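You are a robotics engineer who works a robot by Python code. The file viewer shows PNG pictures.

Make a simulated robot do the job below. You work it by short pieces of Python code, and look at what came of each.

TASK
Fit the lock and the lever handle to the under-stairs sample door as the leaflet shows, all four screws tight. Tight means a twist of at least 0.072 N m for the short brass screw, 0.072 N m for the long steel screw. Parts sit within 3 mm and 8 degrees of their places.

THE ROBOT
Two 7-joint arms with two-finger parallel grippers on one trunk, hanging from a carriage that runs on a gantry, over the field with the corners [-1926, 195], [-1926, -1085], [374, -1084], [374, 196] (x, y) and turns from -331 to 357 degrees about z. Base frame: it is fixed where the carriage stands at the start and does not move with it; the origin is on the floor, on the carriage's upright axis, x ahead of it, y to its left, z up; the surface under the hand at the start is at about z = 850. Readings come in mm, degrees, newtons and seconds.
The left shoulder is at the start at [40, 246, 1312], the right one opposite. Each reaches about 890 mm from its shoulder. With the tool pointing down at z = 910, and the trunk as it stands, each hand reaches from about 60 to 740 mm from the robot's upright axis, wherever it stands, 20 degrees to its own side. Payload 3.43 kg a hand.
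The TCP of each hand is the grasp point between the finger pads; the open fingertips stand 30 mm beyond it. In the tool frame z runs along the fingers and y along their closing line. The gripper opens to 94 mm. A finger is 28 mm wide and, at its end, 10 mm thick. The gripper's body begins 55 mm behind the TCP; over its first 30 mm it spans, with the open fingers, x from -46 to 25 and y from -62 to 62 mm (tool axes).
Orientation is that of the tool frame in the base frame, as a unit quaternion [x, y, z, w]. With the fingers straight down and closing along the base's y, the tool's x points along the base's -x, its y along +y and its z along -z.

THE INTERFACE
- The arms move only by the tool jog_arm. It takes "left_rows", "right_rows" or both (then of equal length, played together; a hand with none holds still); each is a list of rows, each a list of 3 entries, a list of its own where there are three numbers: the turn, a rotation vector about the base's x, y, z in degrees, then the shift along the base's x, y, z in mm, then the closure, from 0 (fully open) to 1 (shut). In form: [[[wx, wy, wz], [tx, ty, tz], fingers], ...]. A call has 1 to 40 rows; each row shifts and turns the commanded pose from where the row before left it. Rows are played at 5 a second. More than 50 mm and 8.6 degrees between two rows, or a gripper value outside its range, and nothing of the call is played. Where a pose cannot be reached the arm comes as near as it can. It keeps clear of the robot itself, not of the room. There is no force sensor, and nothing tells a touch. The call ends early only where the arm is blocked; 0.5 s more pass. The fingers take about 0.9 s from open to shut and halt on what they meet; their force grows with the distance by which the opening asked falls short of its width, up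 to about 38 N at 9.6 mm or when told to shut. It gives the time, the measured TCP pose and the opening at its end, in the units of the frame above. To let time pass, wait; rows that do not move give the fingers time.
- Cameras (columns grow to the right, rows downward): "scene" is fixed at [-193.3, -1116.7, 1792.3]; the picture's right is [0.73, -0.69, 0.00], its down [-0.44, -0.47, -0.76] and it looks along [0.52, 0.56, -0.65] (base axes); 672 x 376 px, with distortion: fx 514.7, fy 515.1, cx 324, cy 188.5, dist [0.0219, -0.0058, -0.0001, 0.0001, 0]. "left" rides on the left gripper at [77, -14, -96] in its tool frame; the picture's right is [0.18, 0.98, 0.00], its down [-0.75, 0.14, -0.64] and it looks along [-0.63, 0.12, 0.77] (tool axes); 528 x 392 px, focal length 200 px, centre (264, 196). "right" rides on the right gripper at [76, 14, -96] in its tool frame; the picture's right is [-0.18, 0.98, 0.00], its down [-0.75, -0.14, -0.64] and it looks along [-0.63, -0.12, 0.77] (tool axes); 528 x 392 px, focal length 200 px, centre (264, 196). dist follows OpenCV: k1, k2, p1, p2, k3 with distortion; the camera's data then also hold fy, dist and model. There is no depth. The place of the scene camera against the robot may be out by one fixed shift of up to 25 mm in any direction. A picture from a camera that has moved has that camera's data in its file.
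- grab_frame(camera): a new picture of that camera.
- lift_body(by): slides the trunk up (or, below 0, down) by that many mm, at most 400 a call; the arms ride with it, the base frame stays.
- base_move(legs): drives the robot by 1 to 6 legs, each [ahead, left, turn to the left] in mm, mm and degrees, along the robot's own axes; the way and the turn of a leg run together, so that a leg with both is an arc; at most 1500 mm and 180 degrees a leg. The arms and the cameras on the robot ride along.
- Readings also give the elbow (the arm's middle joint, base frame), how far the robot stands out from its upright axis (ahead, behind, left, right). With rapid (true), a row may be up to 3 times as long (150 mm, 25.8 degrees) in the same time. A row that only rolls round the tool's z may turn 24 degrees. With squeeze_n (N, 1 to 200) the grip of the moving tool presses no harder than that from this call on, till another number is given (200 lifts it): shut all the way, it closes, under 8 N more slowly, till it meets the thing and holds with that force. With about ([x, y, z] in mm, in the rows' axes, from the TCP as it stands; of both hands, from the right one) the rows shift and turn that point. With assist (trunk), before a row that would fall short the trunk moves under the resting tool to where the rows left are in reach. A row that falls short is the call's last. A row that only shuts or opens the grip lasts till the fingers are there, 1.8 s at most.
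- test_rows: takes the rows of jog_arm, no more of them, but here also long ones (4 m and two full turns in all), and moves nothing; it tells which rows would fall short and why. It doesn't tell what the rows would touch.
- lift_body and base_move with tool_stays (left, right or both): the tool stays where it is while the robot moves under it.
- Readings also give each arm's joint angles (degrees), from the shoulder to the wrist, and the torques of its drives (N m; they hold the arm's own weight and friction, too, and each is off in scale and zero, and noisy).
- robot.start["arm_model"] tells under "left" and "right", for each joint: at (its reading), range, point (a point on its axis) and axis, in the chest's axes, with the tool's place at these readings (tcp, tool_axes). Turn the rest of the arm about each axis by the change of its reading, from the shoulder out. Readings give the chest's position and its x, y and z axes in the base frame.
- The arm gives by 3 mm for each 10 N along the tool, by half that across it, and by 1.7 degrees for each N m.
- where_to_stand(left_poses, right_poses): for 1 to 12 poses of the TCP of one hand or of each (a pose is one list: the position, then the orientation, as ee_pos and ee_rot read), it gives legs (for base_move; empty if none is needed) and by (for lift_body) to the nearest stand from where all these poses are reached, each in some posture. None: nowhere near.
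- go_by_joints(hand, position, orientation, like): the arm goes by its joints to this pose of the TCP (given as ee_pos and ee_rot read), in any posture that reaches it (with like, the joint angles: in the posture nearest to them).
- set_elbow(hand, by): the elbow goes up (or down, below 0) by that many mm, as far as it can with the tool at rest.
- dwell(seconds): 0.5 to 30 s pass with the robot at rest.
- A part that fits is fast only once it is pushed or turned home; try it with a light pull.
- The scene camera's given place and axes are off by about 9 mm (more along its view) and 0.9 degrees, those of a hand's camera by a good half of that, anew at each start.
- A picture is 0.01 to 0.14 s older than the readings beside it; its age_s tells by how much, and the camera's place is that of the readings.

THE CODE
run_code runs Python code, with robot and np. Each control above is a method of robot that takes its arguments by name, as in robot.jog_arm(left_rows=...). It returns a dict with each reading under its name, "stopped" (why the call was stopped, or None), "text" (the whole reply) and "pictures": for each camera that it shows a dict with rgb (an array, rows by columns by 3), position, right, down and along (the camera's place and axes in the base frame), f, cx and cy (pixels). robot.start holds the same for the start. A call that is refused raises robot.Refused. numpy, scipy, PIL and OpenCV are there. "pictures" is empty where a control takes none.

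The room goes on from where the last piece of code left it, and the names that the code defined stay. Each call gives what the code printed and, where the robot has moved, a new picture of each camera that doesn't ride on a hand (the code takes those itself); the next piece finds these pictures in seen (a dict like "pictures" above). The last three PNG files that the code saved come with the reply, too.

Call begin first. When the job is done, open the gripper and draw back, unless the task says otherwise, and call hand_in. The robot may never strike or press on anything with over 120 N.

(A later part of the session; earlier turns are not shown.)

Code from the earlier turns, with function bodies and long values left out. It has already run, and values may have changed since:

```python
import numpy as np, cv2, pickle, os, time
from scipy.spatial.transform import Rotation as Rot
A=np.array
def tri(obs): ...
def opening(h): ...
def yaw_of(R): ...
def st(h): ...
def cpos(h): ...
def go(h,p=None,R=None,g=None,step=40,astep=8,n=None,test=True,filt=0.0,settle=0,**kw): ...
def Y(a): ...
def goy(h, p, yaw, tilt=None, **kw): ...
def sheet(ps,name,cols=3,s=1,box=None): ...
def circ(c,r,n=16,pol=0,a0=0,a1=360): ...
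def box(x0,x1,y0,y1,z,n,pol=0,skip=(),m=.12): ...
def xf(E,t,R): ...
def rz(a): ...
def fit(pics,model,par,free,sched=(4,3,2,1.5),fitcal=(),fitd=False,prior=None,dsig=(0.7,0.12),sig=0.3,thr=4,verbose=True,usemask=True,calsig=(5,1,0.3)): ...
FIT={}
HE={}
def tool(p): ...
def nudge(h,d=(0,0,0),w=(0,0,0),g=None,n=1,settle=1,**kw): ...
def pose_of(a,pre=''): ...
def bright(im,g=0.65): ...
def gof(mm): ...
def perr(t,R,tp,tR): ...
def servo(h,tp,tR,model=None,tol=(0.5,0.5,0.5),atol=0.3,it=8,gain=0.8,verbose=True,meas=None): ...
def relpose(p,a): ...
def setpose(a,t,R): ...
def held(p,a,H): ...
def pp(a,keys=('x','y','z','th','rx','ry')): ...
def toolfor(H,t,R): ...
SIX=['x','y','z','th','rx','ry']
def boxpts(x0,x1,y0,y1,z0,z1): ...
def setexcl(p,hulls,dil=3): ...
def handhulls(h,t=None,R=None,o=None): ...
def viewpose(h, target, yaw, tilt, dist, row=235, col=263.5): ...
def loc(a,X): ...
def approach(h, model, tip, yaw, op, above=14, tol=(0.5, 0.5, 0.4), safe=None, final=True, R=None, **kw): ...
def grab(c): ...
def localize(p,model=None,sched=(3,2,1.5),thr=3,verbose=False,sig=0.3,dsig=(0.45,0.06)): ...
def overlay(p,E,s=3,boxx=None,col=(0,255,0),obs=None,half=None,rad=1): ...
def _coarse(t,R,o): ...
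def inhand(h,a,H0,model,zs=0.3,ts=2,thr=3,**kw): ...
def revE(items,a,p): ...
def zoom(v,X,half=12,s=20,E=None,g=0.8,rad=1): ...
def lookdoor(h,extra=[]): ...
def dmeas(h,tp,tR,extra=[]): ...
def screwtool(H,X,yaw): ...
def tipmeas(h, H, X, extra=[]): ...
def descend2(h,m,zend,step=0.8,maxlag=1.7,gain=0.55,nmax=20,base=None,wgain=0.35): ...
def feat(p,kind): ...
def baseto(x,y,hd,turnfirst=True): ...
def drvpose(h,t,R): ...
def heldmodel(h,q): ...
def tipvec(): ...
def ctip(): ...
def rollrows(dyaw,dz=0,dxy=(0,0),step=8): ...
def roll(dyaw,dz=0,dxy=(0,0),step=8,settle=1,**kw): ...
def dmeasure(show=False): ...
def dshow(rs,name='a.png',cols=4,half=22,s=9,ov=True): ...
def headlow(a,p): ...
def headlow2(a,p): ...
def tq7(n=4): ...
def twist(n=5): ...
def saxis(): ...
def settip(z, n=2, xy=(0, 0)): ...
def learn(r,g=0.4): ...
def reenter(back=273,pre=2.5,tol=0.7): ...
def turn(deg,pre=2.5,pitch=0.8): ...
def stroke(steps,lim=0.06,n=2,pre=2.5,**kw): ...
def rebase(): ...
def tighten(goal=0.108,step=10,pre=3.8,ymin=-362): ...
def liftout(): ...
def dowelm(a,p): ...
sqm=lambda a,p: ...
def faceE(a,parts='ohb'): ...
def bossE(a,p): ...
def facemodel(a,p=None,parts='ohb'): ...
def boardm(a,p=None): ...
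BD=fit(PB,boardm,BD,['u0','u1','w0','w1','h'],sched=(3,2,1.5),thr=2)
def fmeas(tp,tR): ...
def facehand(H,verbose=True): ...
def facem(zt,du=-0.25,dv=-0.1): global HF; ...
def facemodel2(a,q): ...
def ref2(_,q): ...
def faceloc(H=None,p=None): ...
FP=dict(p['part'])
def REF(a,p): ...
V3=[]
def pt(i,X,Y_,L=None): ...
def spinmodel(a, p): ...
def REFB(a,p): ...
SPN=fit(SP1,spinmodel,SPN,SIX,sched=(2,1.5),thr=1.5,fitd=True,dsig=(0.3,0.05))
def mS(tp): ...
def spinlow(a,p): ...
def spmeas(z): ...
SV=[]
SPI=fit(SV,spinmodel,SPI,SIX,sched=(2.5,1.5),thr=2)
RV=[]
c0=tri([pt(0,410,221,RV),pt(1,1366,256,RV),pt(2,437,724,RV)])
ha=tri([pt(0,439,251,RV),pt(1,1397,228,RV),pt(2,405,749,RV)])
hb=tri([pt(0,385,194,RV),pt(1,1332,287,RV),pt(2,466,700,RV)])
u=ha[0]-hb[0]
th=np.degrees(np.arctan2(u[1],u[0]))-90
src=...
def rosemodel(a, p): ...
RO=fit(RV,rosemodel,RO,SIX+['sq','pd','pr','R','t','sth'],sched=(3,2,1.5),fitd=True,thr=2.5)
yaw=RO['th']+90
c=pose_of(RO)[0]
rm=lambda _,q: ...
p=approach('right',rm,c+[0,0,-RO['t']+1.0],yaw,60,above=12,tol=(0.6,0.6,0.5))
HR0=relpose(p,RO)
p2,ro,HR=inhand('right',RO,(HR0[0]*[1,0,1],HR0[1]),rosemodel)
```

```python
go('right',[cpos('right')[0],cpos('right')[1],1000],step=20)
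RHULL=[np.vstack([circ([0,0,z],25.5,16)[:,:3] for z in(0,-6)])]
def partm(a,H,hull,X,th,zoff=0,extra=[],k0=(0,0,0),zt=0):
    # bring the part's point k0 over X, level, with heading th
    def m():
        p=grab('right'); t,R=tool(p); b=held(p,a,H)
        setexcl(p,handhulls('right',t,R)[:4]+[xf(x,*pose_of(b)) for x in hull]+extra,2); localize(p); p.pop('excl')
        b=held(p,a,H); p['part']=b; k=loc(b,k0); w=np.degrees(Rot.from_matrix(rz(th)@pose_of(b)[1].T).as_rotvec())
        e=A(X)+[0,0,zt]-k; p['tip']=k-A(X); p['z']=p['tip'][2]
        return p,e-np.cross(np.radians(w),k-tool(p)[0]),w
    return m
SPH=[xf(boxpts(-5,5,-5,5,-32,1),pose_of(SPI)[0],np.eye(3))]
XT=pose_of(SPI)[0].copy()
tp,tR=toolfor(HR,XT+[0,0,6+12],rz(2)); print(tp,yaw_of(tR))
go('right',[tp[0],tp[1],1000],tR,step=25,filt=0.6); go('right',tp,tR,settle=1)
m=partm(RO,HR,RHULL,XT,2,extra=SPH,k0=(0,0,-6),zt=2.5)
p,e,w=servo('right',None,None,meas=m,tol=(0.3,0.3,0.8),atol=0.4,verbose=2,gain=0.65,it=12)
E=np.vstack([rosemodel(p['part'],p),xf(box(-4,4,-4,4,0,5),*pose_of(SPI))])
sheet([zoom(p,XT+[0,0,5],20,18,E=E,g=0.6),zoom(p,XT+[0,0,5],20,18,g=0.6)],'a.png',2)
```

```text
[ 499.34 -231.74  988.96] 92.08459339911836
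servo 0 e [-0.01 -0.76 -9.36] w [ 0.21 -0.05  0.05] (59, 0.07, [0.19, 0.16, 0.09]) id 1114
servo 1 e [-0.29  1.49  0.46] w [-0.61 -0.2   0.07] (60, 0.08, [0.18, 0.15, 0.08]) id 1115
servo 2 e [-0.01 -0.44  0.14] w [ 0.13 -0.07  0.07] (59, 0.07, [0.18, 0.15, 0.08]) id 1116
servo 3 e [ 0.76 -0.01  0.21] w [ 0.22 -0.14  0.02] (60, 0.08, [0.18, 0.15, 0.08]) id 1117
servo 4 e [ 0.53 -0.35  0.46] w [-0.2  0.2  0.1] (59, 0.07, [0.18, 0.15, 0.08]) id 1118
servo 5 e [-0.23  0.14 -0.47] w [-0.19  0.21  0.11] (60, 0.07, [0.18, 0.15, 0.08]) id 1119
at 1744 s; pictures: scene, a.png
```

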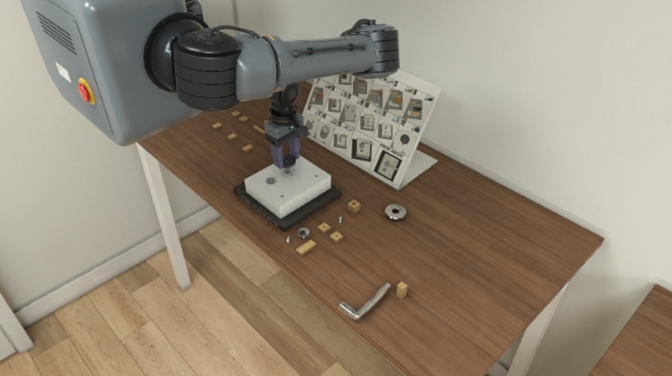

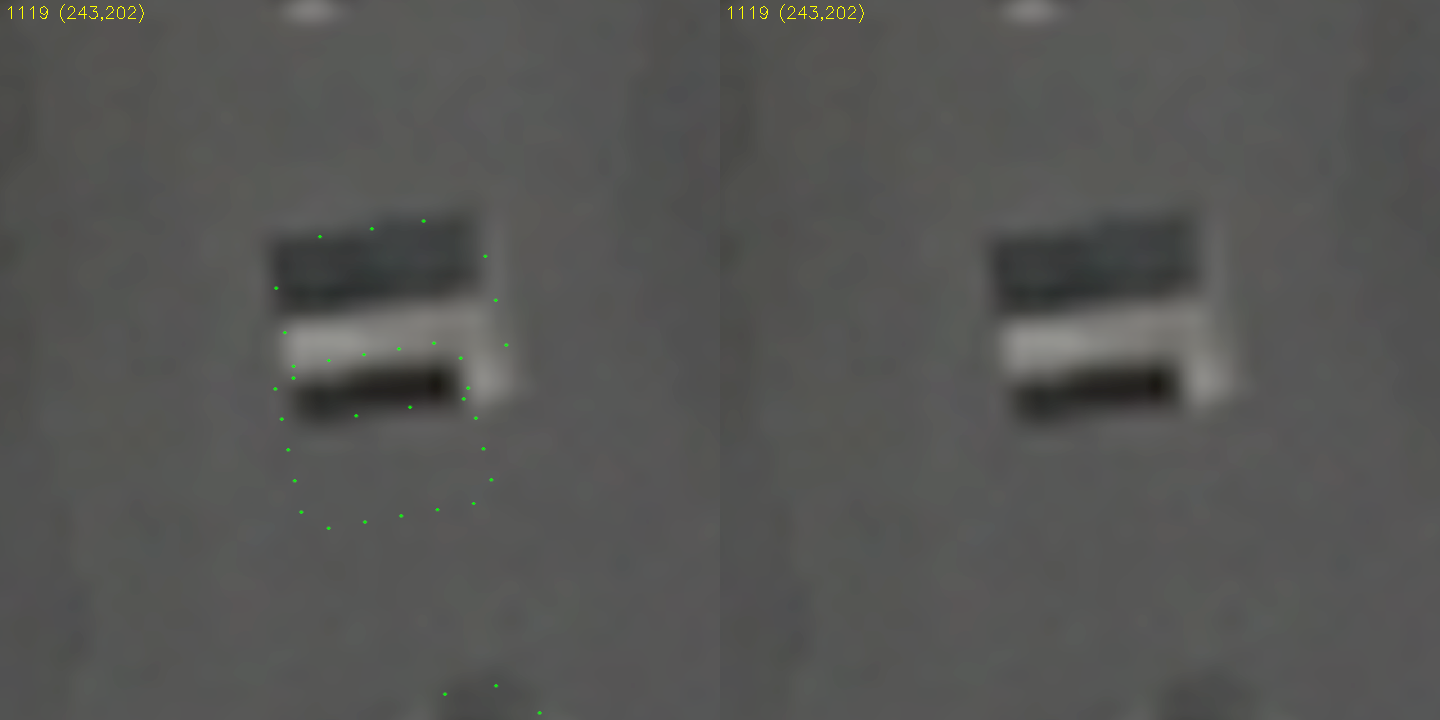

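```python
m=partm(RO,HR,RHULL,XT+[0,-0.15,0],2,extra=SPH,k0=(0,0,-6))
p,lag,off=descend2('right',m,-8,step=0.8,maxlag=1.8,nmax=18,gain=0.5)
E=np.vstack([rosemodel(p['part'],p),xf(box(-4,4,-4,4,0,5),*pose_of(SPI))])
sheet([zoom(p,XT+[0,0,0],20,18,E=E,g=0.6),zoom(p,XT+[0,0,0],20,18,g=0.6)],'a.png',2)
```

```text
0 1121 tip [ 0.27 -0.17  2.74] w [ 0.2  -0.13] lag 0.6 [17.91  8.09  1.4  -0.03  0.08] 48.5
1 1122 tip [ 0.18 -0.06  1.27] w [ 0.22 -0.09] lag -0.4 [18.38  8.25  1.41 -0.12  0.09] 48.5
2 1123 tip [ 0.06 -0.16  0.11] w [ 0.2  -0.07] lag -0.5 [18.23  8.35  1.23 -0.03  0.05] 48.5
3 1124 tip [-0.08  1.26 -0.55] w [-0.14  0.22] lag -0.3 [18.21  8.13  1.48  0.    0.01] 48.5
4 1125 tip [ 0.64  0.48 -1.07] w [-0.07  0.1 ] lag 0.1 [17.87  8.07  1.24 -0.03  0.06] 48.5
5 1126 tip [-0.13 -0.28 -1.56] w [-0.05  0.2 ] lag 0.3 [17.88  8.34  1.18 -0.09  0.02] 48.5
6 1127 tip [-0.25 -0.19 -2.98] w [-0.04  0.15] lag -0.3 [18.3   8.24  1.28 -0.04  0.05] 48.5
7 1128 tip [-0.28 -0.16 -3.11] w [-0.04  0.17] lag 0.4 [17.97  8.13  1.07 -0.04  0.02] 48.5
8 1129 tip [ 0.27  0.03 -3.6 ] w [ 0.32 -0.17] lag 0.7 [17.87  8.48  1.13 -0.08  0.03] 48.5
9 1130 tip [ 0.22  0.18 -4.93] w [ 0.27 -0.17] lag 0.1 [18.49  8.31  1.42 -0.1   0.08] 48.5
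10 1131 tip [ 0.02  0.68 -6.29] w [-0.22 -0.15] lag -0.5 [18.94  8.01  1.05 -0.22  0.11] 48.5
11 1132 tip [ 0.26 -1.39 -6.49] w [-0.16 -0.15] lag 0.2 [18.15  8.37  1.61 -0.07  0.06] 48.5
12 1133 tip [ 0.07  0.16 -7.77] w [-0.22 -0.24] lag -0.3 [17.88  8.    1.23 -0.02  0.06] 48.5
13 1134 tip [-0.26  0.12 -9.24] w [-0.19 -0.2 ] lag -1.0 [18.24  8.19  1.35 -0.02  0.05] 48.5
at 1752 s; pictures: scene, a.png
```

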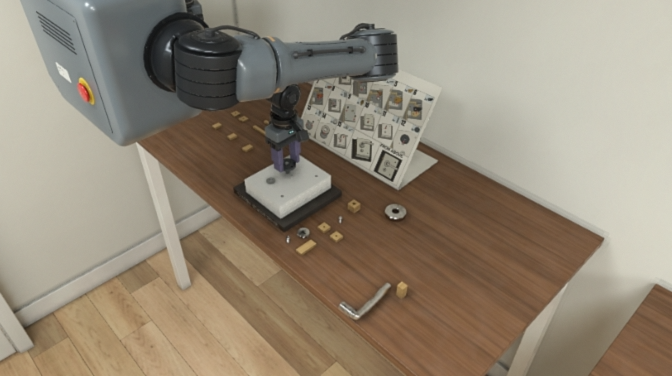

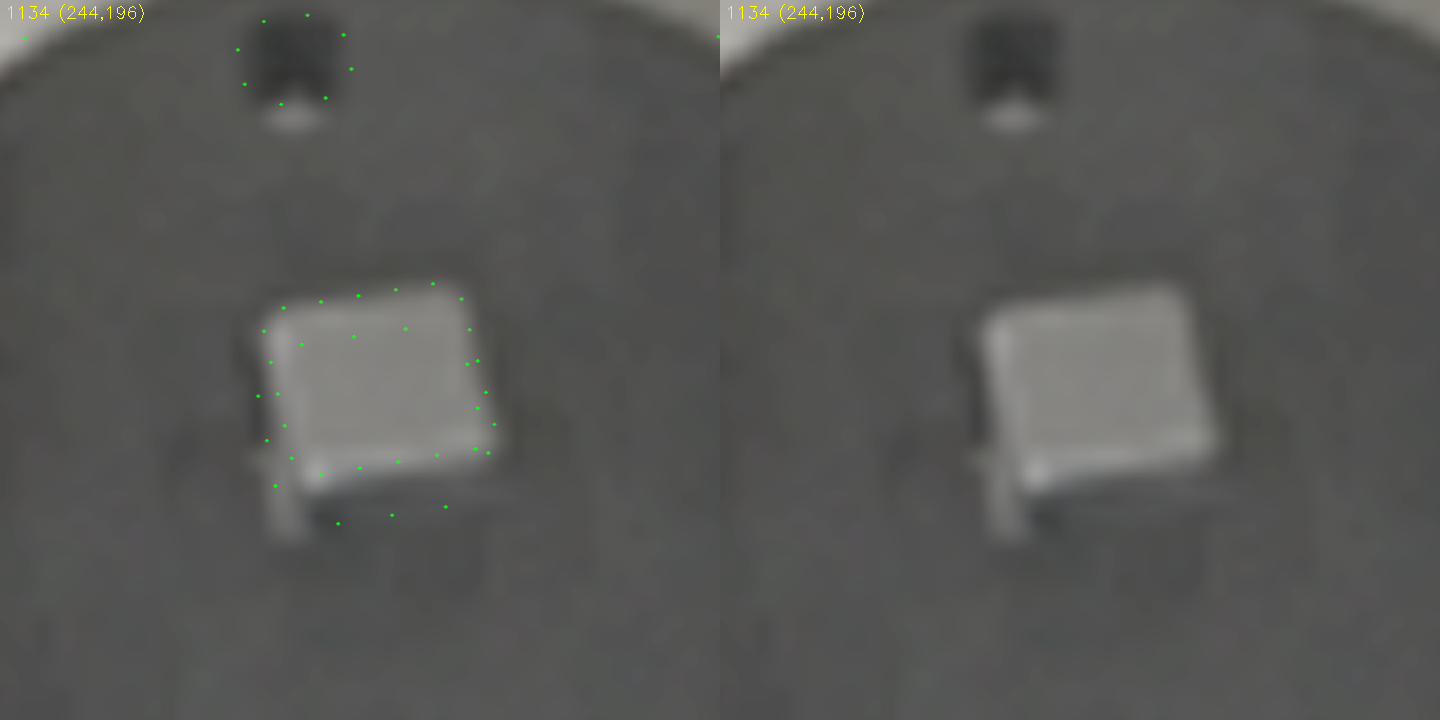

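```python
PIL=[]
for s in(1,-1):
    c=loc(FP,[FP['su'],FP['sv']+s*19,0]); a=dict(x=c[0],y=c[1],z=c[2],th=0,r=2.1)
    use=[v for v in SV+V3 if not (v is SV[1] )]
    a=fit(use,lambda a,p:xf(circ([0,0,0],a['r'],10,pol=-1),*pose_of(a)),a,['x','y','r'],sched=(2,1.5),thr=3); PIL.append(pose_of(a)[0])
XR=(PIL[0]+PIL[1])/2; u=PIL[0]-PIL[1]; thR=np.degrees(np.arctan2(u[1],u[0]))-90; print(PIL,XR,thR)
m=partm(RO,HR,RHULL,XR,thR,extra=SPH,k0=(0,0,-6))
for k in range(4):
    p,e,w=m(); nudge('right',[0.4*e[0],0.4*e[1],-4.8],0.35*w,n=2); print(p['tip'],w,'%.1f'%(p['z']-p['cmd'][2]))
m2_=partm(RO,HR,RHULL,XR,thR,extra=SPH,k0=(0,0,-6),zt=1.6)
p,e,w=servo('right',None,None,meas=m2_,tol=(0.3,0.3,0.7),atol=0.3,verbose=2,gain=0.6,it=10)
p,lag,off=descend2('right',m,-0.6,step=0.6,maxlag=1.3,nmax=8,gain=0.4); print(pp(p['part']))
```

```text
n 40 med|r| 0.12 x=498.61(0.05) y=-212.71(0.05) r=2.36(0.03)
n 40 med|r| 0.12 x=498.64(0.04) y=-250.72(0.05) r=2.36(0.03)
[array([ 498.61, -212.71,  914.07]), array([ 498.64, -250.72,  914.05])] [ 498.62 -231.72  914.06] 0.04075374745218596
[ 0.65 -0.04 22.54] [-0.19 -0.2  -1.94] -946.7
[ 0.26 -0.82 19.39] [ 0.2   0.23 -1.42] -945.0
[-0.04  0.62 14.01] [ 0.19  0.18 -0.84] -945.6
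[-0.63  0.76  9.15] [-0.14 -0.25 -0.41] -945.7
servo 0 e [ 0.05  0.39 -3.21] w [-0.15 -0.17 -0.42] (66, 0.06, [0.16, 0.11, 0.06]) id 1139
servo 1 e [-0.68 -0.63  0.06] w [0.22 0.11 0.12] (65, 0.07, [0.15, 0.11, 0.06]) id 1140
servo 2 e [0.2  0.38 0.05] w [0.15 0.2  0.04] (66, 0.07, [0.15, 0.11, 0.06]) id 1141
servo 3 e [0.19 0.38 0.05] w [0.16 0.18 0.04] (66, 0.06, [0.15, 0.11, 0.06]) id 1142
servo 4 e [-0.92 -0.01  0.17] w [-0.08 -0.21  0.06] (65, 0.11, [0.15, 0.11, 0.06]) id 1143
servo 5 e [-0.26 -0.58  0.21] w [-0.13 -0.25  0.07] (65, 0.08, [0.15, 0.11, 0.06]) id 1144
servo 6 e [0.69 0.05 0.17] w [-0.18 -0.21  0.04] (66, 0.1, [0.15, 0.11, 0.06]) id 1145
servo 7 e [ 0.14  0.18 -0.04] w [-0.12  0.36  0.06] (66, 0.1, [0.15, 0.11, 0.06]) id 1146
servo 8 e [-0.03 -0.23  0.02] w [0.22 0.16 0.08] (65, 0.1, [0.15, 0.11, 0.06]) id 1147
0 1149 tip [ 0.04 -0.02  1.6 ] w [0.23 0.19] lag 0.6 [18.05  8.07  1.85 -0.15  0.05] 48.5
1 1150 tip [ 0.01 -0.06  1.49] w [0.16 0.03] lag 0.8 [17.25  7.47  0.94 -0.04  0.04] 48.5
2 1151 tip [ 0.01 -0.07  1.48] w [0.15 0.01] lag 1.1 [17.46  7.34  1.27 -0.08  0.09] 48.5
3 1152 tip [ 0.03 -0.05  1.45] w [-0.04 -0.02] lag 1.6 [16.32  6.94  0.88 -0.04  0.03] 48.5
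x=498.65 y=-231.77 z=921.51 th=-0.00 rx=0.04 ry=0.02
at 1762 s; pictures: scene
```

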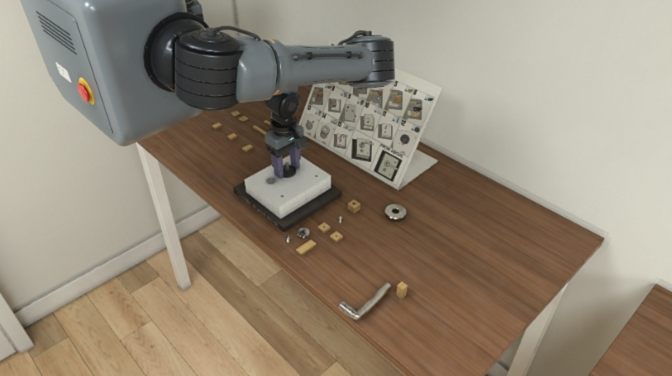

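```python
nudge('right',[0,0,1.2])
nudge('right',g=gof(60),settle=2,squeeze_n=200)
nudge('right',[0,0,45],n=4)
RP=dict(p['part']); RV2=[]
EXR=[xf(boxpts(-26,26,-26,26,0,8),XR,np.eye(3))]+SPH
for yaw,k in ((90,1),(180,0),(270,0)):
    cam=Y(yaw).as_matrix()@HE['right'][0]; c=PIL[k] if yaw!=180 else XR+[3,0,0]
    goy('right',[c[0]-cam[0],c[1]-cam[1],985],yaw,g=0.3,filt=0.6,settle=1); RV2.append(lookdoor('right',EXR)); print(RV2[-1]['loc'])
goy('right',[499,-300,1010],90,g=0,filt=0.6)
vp,vR=viewpose('right',XR+[0,0,3],90,68,175,row=300); print(vp,_coarse(vp,vR.as_matrix(),94)[:,2].min())
sheet([zoom(v,XR+[0,0,7],45,6,g=0.5) for v in RV2],'a.png',3)
```

```text
(38, 0.06, [0.2, 0.19, 0.1])
(48, 0.05, [0.2, 0.19, 0.11])
(48, 0.05, [0.2, 0.2, 0.09])
[ 506.74 -285.13  983.39] 914.132701693613
at 1777 s; pictures: scene, a.png
```

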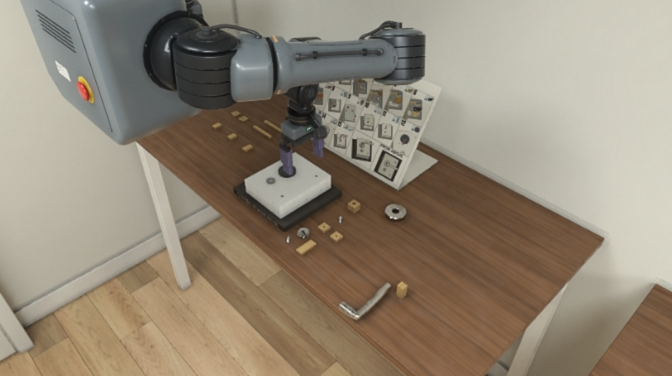

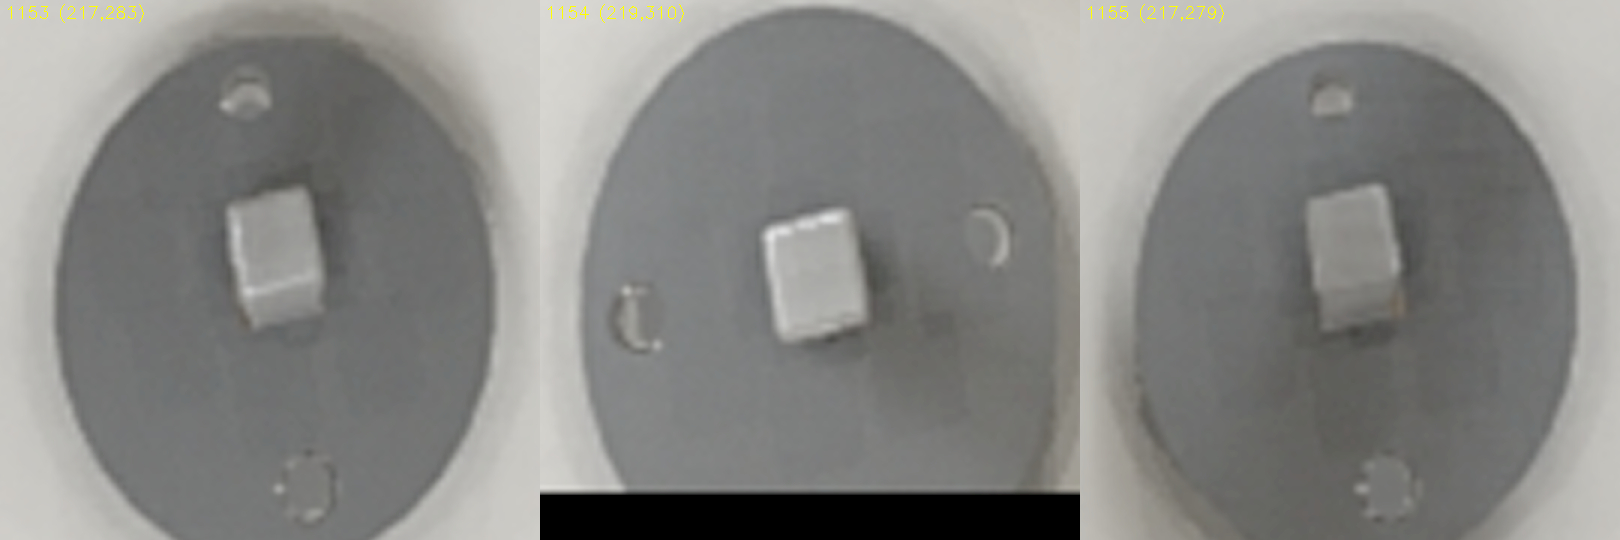

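```python
vp,vR=viewpose('right',XR+[0,0,3],90,64,175,row=290); print(vp,_coarse(vp,vR.as_matrix(),94)[:,2].min())
go('right',vp+[0,0,25],vR,filt=0.6); go('right',vp,vR,settle=1)
q=lookdoor('right',EXR); print(q['loc'],q['d'])
RP=fit(RV2+[q],lambda a,p:rosemodel(dict(a,neartop=0),p)[12:],RP,['x','y','z','th','t'],sched=(2,1.5),thr=2)
print(RP['z']-XR[2])
sheet([zoom(q,XR+[0,0,10],(45),12,g=0.8)],'a.png',1)
```

```text
[ 505.52 -281.89  980.23] 918.7337643924673
(48, 0.09, [0.15, 0.1, 0.09]) [-1.79  0.16 -1.24 -0.01  0.09  0.01]
n 155 med|r| 0.28 x=498.70(0.03) y=-231.66(0.03) z=920.94(0.05) th=-0.18(0.14) t=6.71(0.08)
6.881155567957649
at 1780 s; pictures: scene, a.png
```

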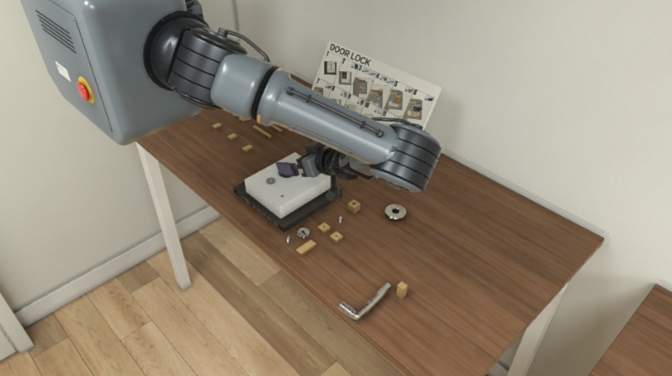

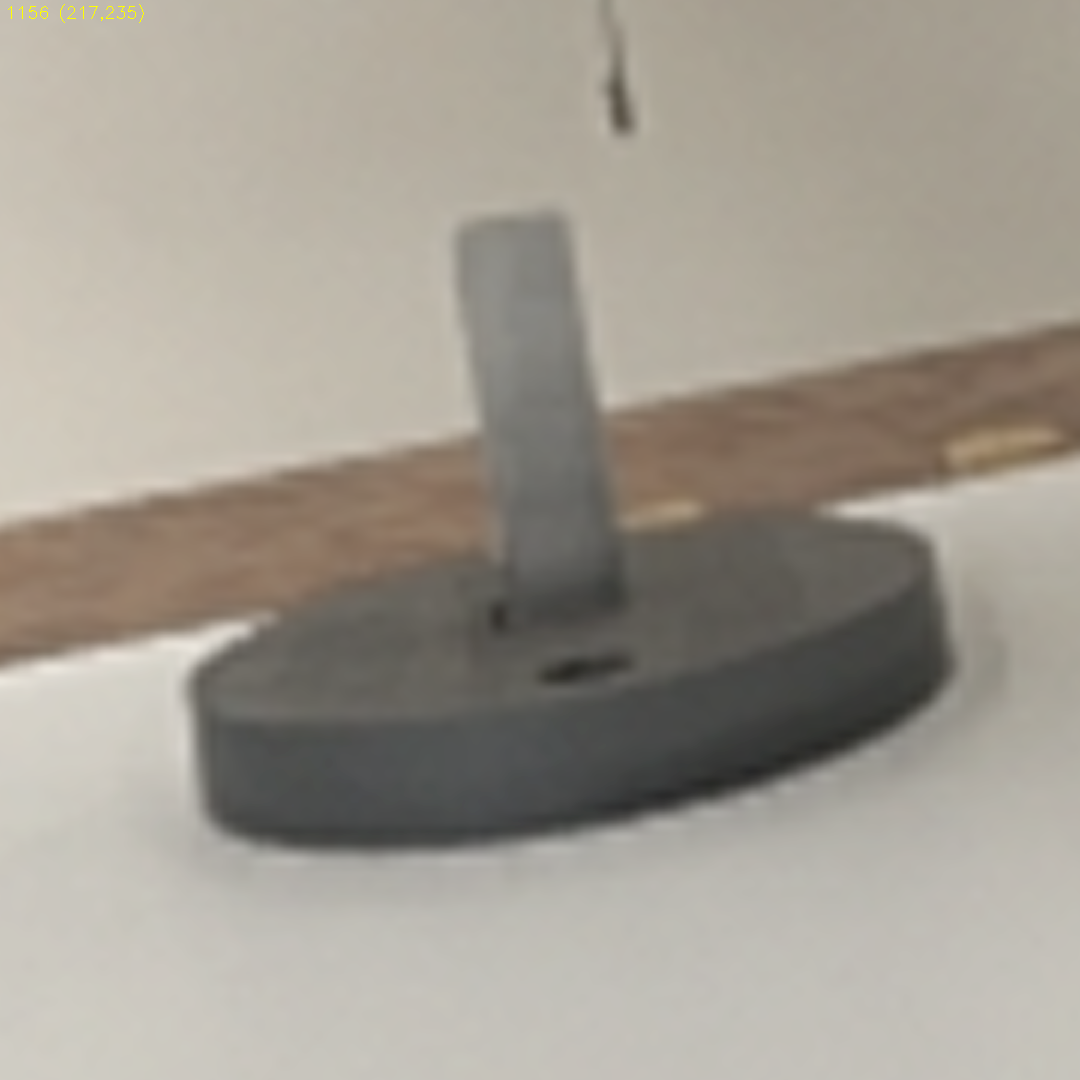

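```python
go('right',[490,-330,1010],Y(90),filt=0.6)
baseto(80,-206,0)
st('left')
T1_=[]
for c,yaw,z in (((505,-415),30,935),((505,-425),110,935),((520,-412),190,935)):
    if not T1_: goy('right',[c[0],c[1],1000],yaw,g=0,filt=0.6)
    goy('right',[c[0],c[1],z],yaw,g=0.35,filt=0.6,settle=1); T1_.append(grab('right'))
T2_=[]
for c,yaw,z in (((385,-400),190,935),((365,-405),110,935),((350,-390),40,935)):
    goy('right',[c[0],c[1],z],yaw,g=0.35,filt=0.6,settle=1); T2_.append(grab('right')); st('right')
sheet([bright(overlay(v,np.vstack([REF({},v),boardm(BD)]),2,(90,130,440,392)),0.7) for v in T1_+T2_],'a.png',3)
```

```text
base [78.7, -205.4, -0.1] [78.1, -206.5, 1411.4]
left pos [ 496.1  277.9 1116.8] yaw -109.4 z [0.002, -0.003, -1.0] open 32.4 j [121.9, 73.5, -134.3, 102.5, -74.9, 5.6, 6.9] t 1783.4
right pos [ 383.5 -399.8  934.1] yaw -169.9 z [-0.0, 0.004, -1.0] open 60.7 j [81.9, 38.2, -126.3, 119.2, -55.1, -24.5, -25.0] t 1793.0
right pos [ 367.8 -405.4  936.9] yaw 109.5 z [0.001, 0.002, -1.0] open 60.7 j [75.3, 43.4, -117.8, 122.2, -61.8, -28.7, 54.4] t 1795.5
right pos [ 349.6 -390.1  935.5] yaw 39.8 z [-0.001, 0.002, -1.0] open 60.7 j [67.7, 43.1, -110.6, 123.0, -67.0, -32.8, 126.0] t 1797.7
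at 1798 s; pictures: scene
```

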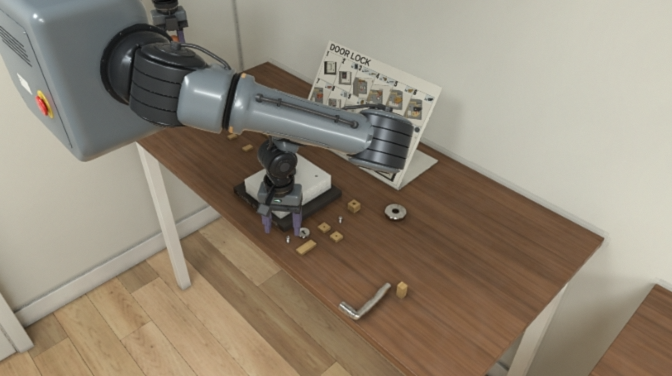

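```python
sheet([bright(overlay(v,np.vstack([REF({},v),boardm(BD)]),2,(140,130,400,392)),0.7) for v in T1_+T2_],'c.png',3)
```

```text
at 1798 s; pictures: c.png
```

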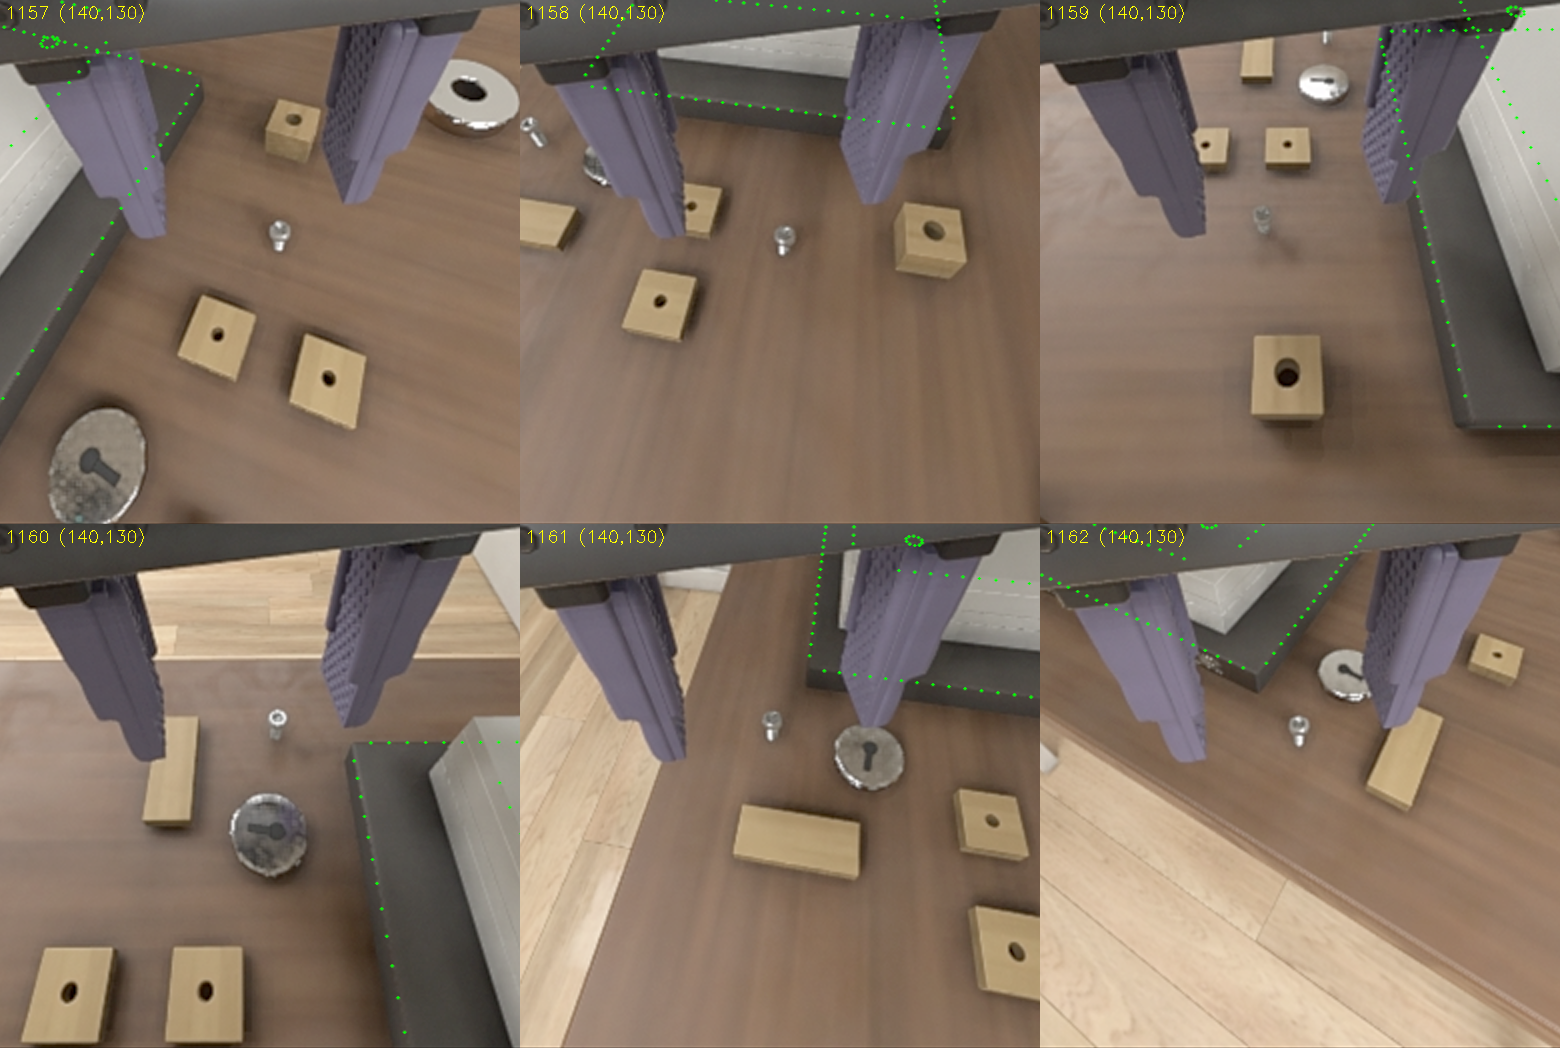

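```python
_feat=feat
def feat(p,kind):
    if kind=='grey':
        im=np.asarray(p['rgb'],np.float32); f=np.clip(0.42-(im[...,0]-im[...,2])/(im[...,0]+10),0,0.36)*300
        p['fl']=np.repeat(f[...,None],3,2).astype(np.float32); return p
    return _feat(p,kind)
s1=tri([pt(0,280,232,T1_),pt(1,785,236,T1_),pt(2,1262,216,T1_)]); s2=tri([pt(0,278,717,T2_),pt(1,772,720,T2_),pt(2,1299,725,T2_)]); print(s1,s2)
def steelm(a,p):
    it=[('side',a['R'],a['L'],a['R'],a['L']+a['k'],2),('far',a['R'],a['L']+a['k'],85,8),('near',a['r'],0,60,3),('side',a['r'],0.3,a['r'],4,2)]
    return revE(it,a,p)
SS=[]
for s_,Ls in((s1,T1_),(s2,T2_)):
    a=dict(x=s_[0][0],y=s_[0][1],z=850,th=0,L=s_[0][2]-850-3,k=3,R=4.25,r=2.5,pol=1)
    for v in Ls: feat(v,'grey')
    a=fit(Ls,steelm,a,['x','y','L','R'],sched=(2,1.5,1.2),thr=2,fitd=True,usemask=False,dsig=(0.45,0.06)); SS.append(a)
ims=[zoom(dict(v,rgb=np.clip(v['fl']*2.2,0,255)),loc(a,[0,0,8]),14,9,E=steelm(a,v),g=1) for a,Ls in zip(SS,(T1_,T2_)) for v in Ls]
for v in T1_+T2_: feat(v,None)
sheet(ims+[zoom(v,loc(a,[0,0,8]),14,9,E=steelm(a,v),g=0.7) for a,Ls in zip(SS,(T1_,T2_)) for v in Ls],'a.png',6)
```

```text
(array([ 511.8 , -425.78,  865.69]), [0.44, 0.79, 0.52]) (array([ 366.18, -386.2 ,  867.24]), [0.63, 0.53, 0.42])
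n 57 med|r| 0.16 x=511.67(0.31) y=-425.73(0.30) L=13.69(0.39) R=4.56(0.08)
n 57 med|r| 0.12 x=366.25(0.32) y=-386.04(0.31) L=14.07(0.32) R=4.66(0.08)
at 1798 s; pictures: a.png
```

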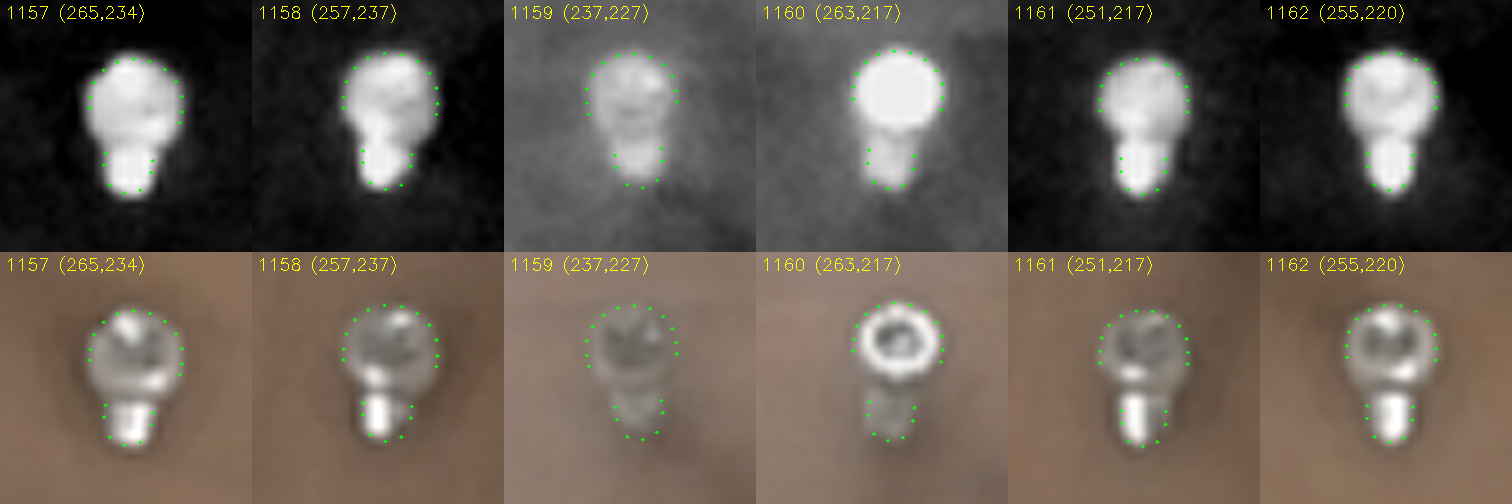

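```python
def looksteel(a):
    p=grab('right'); feat(p,'grey'); setexcl(p,[x for x in handhulls('right',*tool(p))[:2]],0)
    fit([p],lambda _,q:steelm(a,q),{},[],sched=(3,2,1.2),fitd=True,thr=2,verbose=False,dsig=(0.45,0.03),usemask=False); feat(p,None); p.pop('excl')
    p['loc']=(FIT['n'],round(float(FIT['med']),2),(p['d']-p['d0'])[:3].round(2).tolist()); return p
def stmeas(a,tp,tR):
    def m():
        p=looksteel(a); t,R=tool(p); e,w=perr(t,R,tp,tR); return p,e,w
    return m
def picksteel(a,yaw):
    R=Y(yaw); tp=A([a['x'],a['y'],850+13.1])-R.as_matrix()@A([-4,0,30])
    goy('right',tp+[0,0,35],yaw,g=gof(24),filt=0.6,settle=1)
    go('right',tp+[0,0,11],R,settle=1)
    p0,e,w=servo('right',None,None,meas=stmeas(a,tp+[0,0,11],R),tol=(0.7,0.7,1),atol=0.5,verbose=2)
    nudge('right',[e[0]*.5,e[1]*.5,-10.3+e[2]*.5],n=3)
    p,e,w=servo('right',None,None,meas=stmeas(a,tp,R),tol=(0.45,0.45,0.6),atol=0.4,verbose=2,it=10,gain=0.6)
    return p0,p
for a in SS: a.update(L=13.9,R=4.6)
a=SS[1]; p0,p=picksteel(a,100)
sheet([zoom(v,loc(a,[0,0,8]),30,10,E=steelm(a,v),g=0.7) for v in (p0,p)],'a.png',2)
```

```text
servo 0 e [1.04 0.44 0.55] w [-0.02  0.06 -0.01] (19, 0.16, [-0.5, -0.81, -0.71]) id 1163
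servo 1 e [ 0.65 -0.56 -0.27] w [ 0.04  0.13 -0.  ] (19, 0.12, [-0.57, 0.06, 0.02]) id 1164
servo 0 e [0.83 0.4  0.53] w [-0.03  0.05  0.07] (18, 0.25, [-0.61, -0.08, -0.05]) id 1165
servo 1 e [0.72 0.23 0.21] w [-0.04  0.07  0.07] (19, 0.16, [-0.52, 0.02, 0.11]) id 1166
servo 2 e [-0.77  0.83 -1.45] w [-0.02  0.06 -0.04] (19, 0.25, [-1.14, 0.07, 0.06]) id 1167
servo 3 e [-0.13 -0.19  0.7 ] w [-0.05  0.08 -0.02] (19, 0.19, [-1.0, -0.08, 0.1]) id 1168
servo 4 e [-1.54 -0.46 -0.8 ] w [ 0.11  0.11 -0.09] (17, 0.22, [-0.54, -0.37, -0.2]) id 1169
servo 5 e [0.34 0.45 0.22] w [-0.05  0.04 -0.01] (19, 0.11, [-0.31, 0.07, 0.22]) id 1170
servo 6 e [0.23 0.55 0.16] w [-0.05  0.05 -0.01] (19, 0.15, [-0.36, 0.08, 0.18]) id 1171
servo 7 e [0.12 0.56 0.16] w [-0.05  0.05 -0.01] (19, 0.14, [-0.26, 0.06, 0.18]) id 1172
servo 8 e [-0.06 -1.86 -0.32] w [ 0.44 -0.13 -0.01] (19, 0.15, [-0.56, -0.05, -0.16]) id 1173
servo 9 e [ 0.29  0.51 -0.18] w [0.12 0.17 0.03] (19, 0.18, [-0.89, -0.11, 0.08]) id 1174
at 1807 s; pictures: scene, a.png
```

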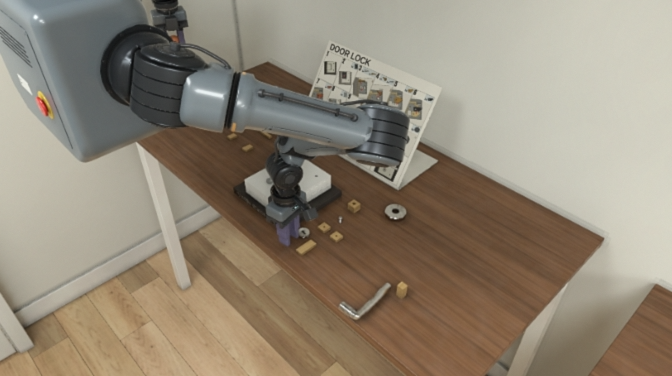

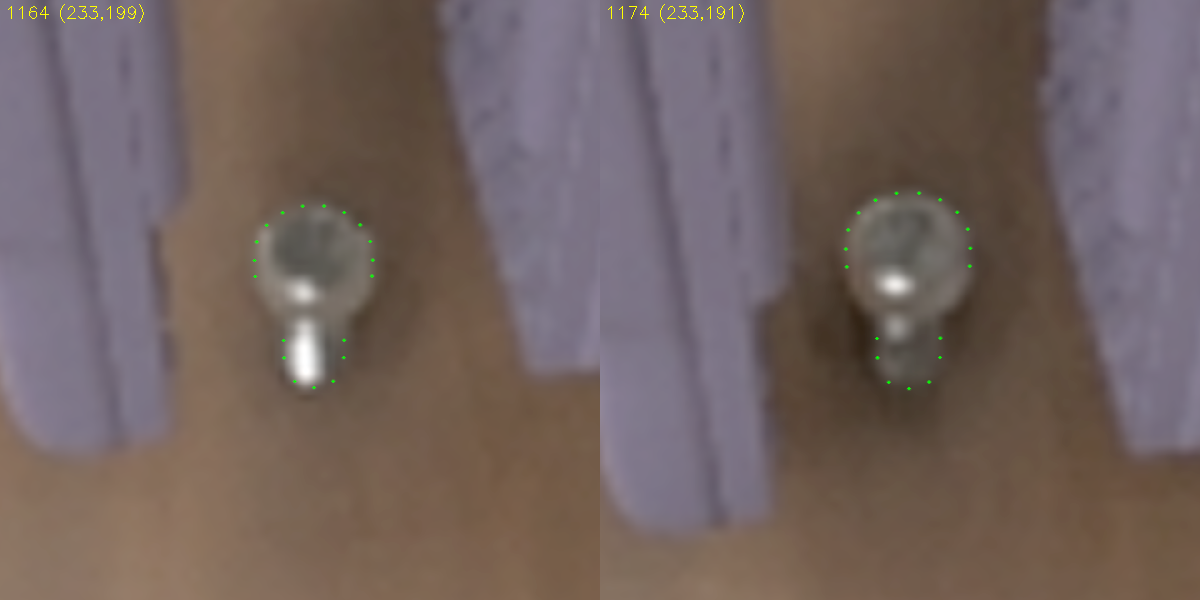

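```python
def gripsteel(a,p):
    H=relpose(p,a); print(H[0])
    nudge('right',g=gof(12),settle=1); nudge('right',g=1,settle=2,squeeze_n=20); print(opening('right'))
    nudge('right',[0,0,25],n=4); go('right',[cpos('right')[0],cpos('right')[1],1005],step=20)
    return (A([H[0][0],-0.22,H[0][2]]),H[1])
def hoversteel(a,H,X,yaw):
    tp,tR=screwtool(H,X+[0,0,3],yaw)
    goy('right',[tp[0],tp[1],1005],yaw,filt=0.6,settle=1)
    go('right',tp+[0,0,22],tR,step=10,settle=1)
    p,e,w=servo('right',None,None,meas=dmeas('right',tp+[0,0,22],tR,EXR),tol=(0.8,0.8,1.5),atol=0.5,verbose=2,it=3)
    nudge('right',[0,0,-21],n=3)
    p,e,w=servo('right',None,None,meas=dmeas('right',tp,tR,EXR),tol=(0.35,0.35,0.8),atol=0.4,verbose=2,it=10,gain=0.65)
    t,R=tool(p); scr=setpose(a,t+R@H[0],np.eye(3))
    sheet([zoom(p,X,28,14,E=np.vstack([steelm(scr,p),circ(X,2.6,12)]),g=0.6),zoom(p,X,28,14,g=0.6)],'a.png',2); return p
HS=gripsteel(a,p)
HR_=[x+[0,0,6.9] for x in PIL]
p=hoversteel(a,HS,HR_[1],90)
```

```text
[-4.56 -0.26 43.27]
8.1
servo 0 e [0.09 0.29 1.66] w [-0.03 -0.21  0.12] (62, 0.09, [0.19, 0.16, 0.1]) id 1175
servo 1 e [-0.41 -1.95  0.2 ] w [0.27 0.32 0.07] (78, 0.18, [0.2, 0.15, 0.11]) id 1176
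servo 2 e [-0.01  0.94  0.1 ] w [-0.06 -0.18  0.11] (62, 0.06, [0.19, 0.16, 0.11]) id 1177
servo 0 e [-0.25  1.9  -2.81] w [-0.02 -0.13  0.13] (72, 0.1, [0.18, 0.13, 0.09]) id 1178
servo 1 e [-0.07  0.17  0.78] w [-0.08 -0.12  0.15] (64, 0.06, [0.18, 0.13, 0.09]) id 1179
at 1817 s; pictures: scene, a.png
```

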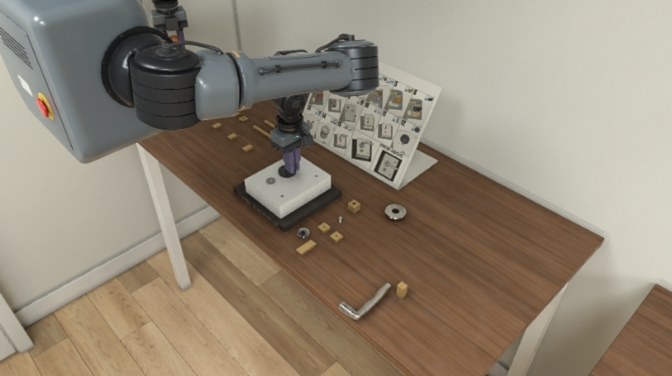

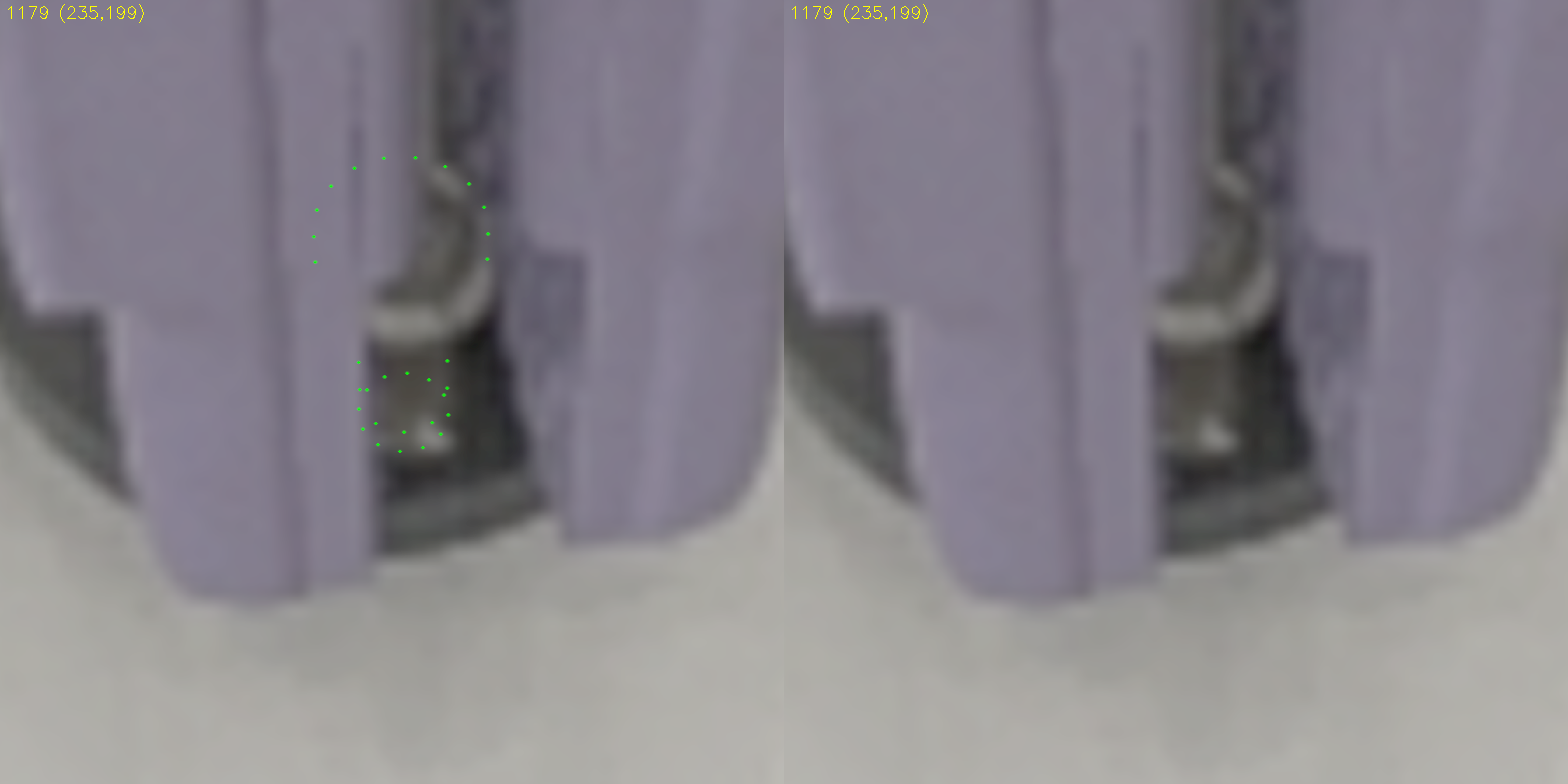

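```python
m=tipmeas('right',HS,HR_[1],EXR)
p,lag,off=descend2('right',m,-9.9,nmax=20,gain=0.5)
t,R=tool(p); scr=setpose(a,t+R@HS[0],np.eye(3))
sheet([zoom(p,HR_[1],28,14,E=np.vstack([steelm(scr,p),circ(HR_[1],2.6,12)]),g=0.6),zoom(p,HR_[1],28,14,g=0.6)],'a.png',2)
```

```text
0 1181 tip [0.71 0.74 1.1 ] w [-0.11 -0.15] lag -0.3 [19.66  8.27  0.56 -0.07  0.07] 8.1
1 1182 tip [0.5  2.07 0.83] w [-0.02  0.58] lag 0.4 [19.3   8.39  0.31 -0.18  0.06] 8.1
2 1183 tip [-0.11 -0.17  0.52] w [-0.09  0.34] lag 0.7 [19.64  8.2   0.49 -0.1   0.05] 8.1
3 1184 tip [-0.19 -0.09 -0.67] w [-0.07  0.32] lag 0.2 [19.78  8.27  0.61 -0.11  0.06] 8.1
4 1185 tip [-0.51 -0.02 -1.77] w [-0.07 -0.44] lag -0.2 [19.79  8.36  0.63 -0.17  0.07] 8.1
5 1186 tip [-0.12  0.76 -2.9 ] w [-0.02 -0.27] lag -0.4 [19.89  8.17  0.95 -0.06  0.08] 8.1
6 1187 tip [ 0.68 -0.56 -3.04] w [ 0.29 -0.06] lag 0.3 [20.06  8.27  0.5  -0.12  0.02] 8.1
7 1188 tip [ 0.07  0.01 -4.12] w [0.01 0.34] lag -0.1 [19.65  8.37  0.91 -0.01  0.01] 8.1
8 1189 tip [-0.11 -0.06 -5.12] w [-0.03  0.37] lag -0.2 [19.61  8.19  0.6  -0.03  0.07] 8.1
9 1190 tip [-0.11  0.59 -6.07] w [-0.03 -0.2 ] lag -0.3 [20.34  8.4   0.84 -0.15  0.11] 8.1
10 1191 tip [ 0.65 -0.36 -6.  ] w [-0.03 -0.23] lag 0.6 [20.23  8.26  0.46 -0.02  0.06] 8.1
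11 1192 tip [-0.05  0.33 -6.05] w [-0.07 -0.22] lag 1.3 [19.53  8.3   0.69 -0.14  0.06] 8.1
12 1193 tip [-0.03  0.18 -7.64] w [ 0.   -0.25] lag 0.5 [19.48  7.91  0.57 -0.09  0.03] 8.1
13 1194 tip [ 0.37 -0.03 -8.55] w [0.16 0.13] lag 0.4 [19.76  7.79  0.89 -0.42  0.12] 8.1
14 1195 tip [ 0.4  -0.33 -8.92] w [0.16 0.05] lag 0.7 [19.96  7.6   0.24 -0.52  0.07] 8.1
15 1196 tip [-0.05  1.38 -9.74] w [0.15 0.24] lag 0.6 [19.25  7.27  0.67 -0.49  0.02] 8.2
16 1197 tip [  0.09   0.16 -11.1 ] w [-0.05  0.02] lag 0.0 [20.3   7.67  0.65 -1.18  0.02] 8.1
at 1827 s; pictures: scene, a.png
```

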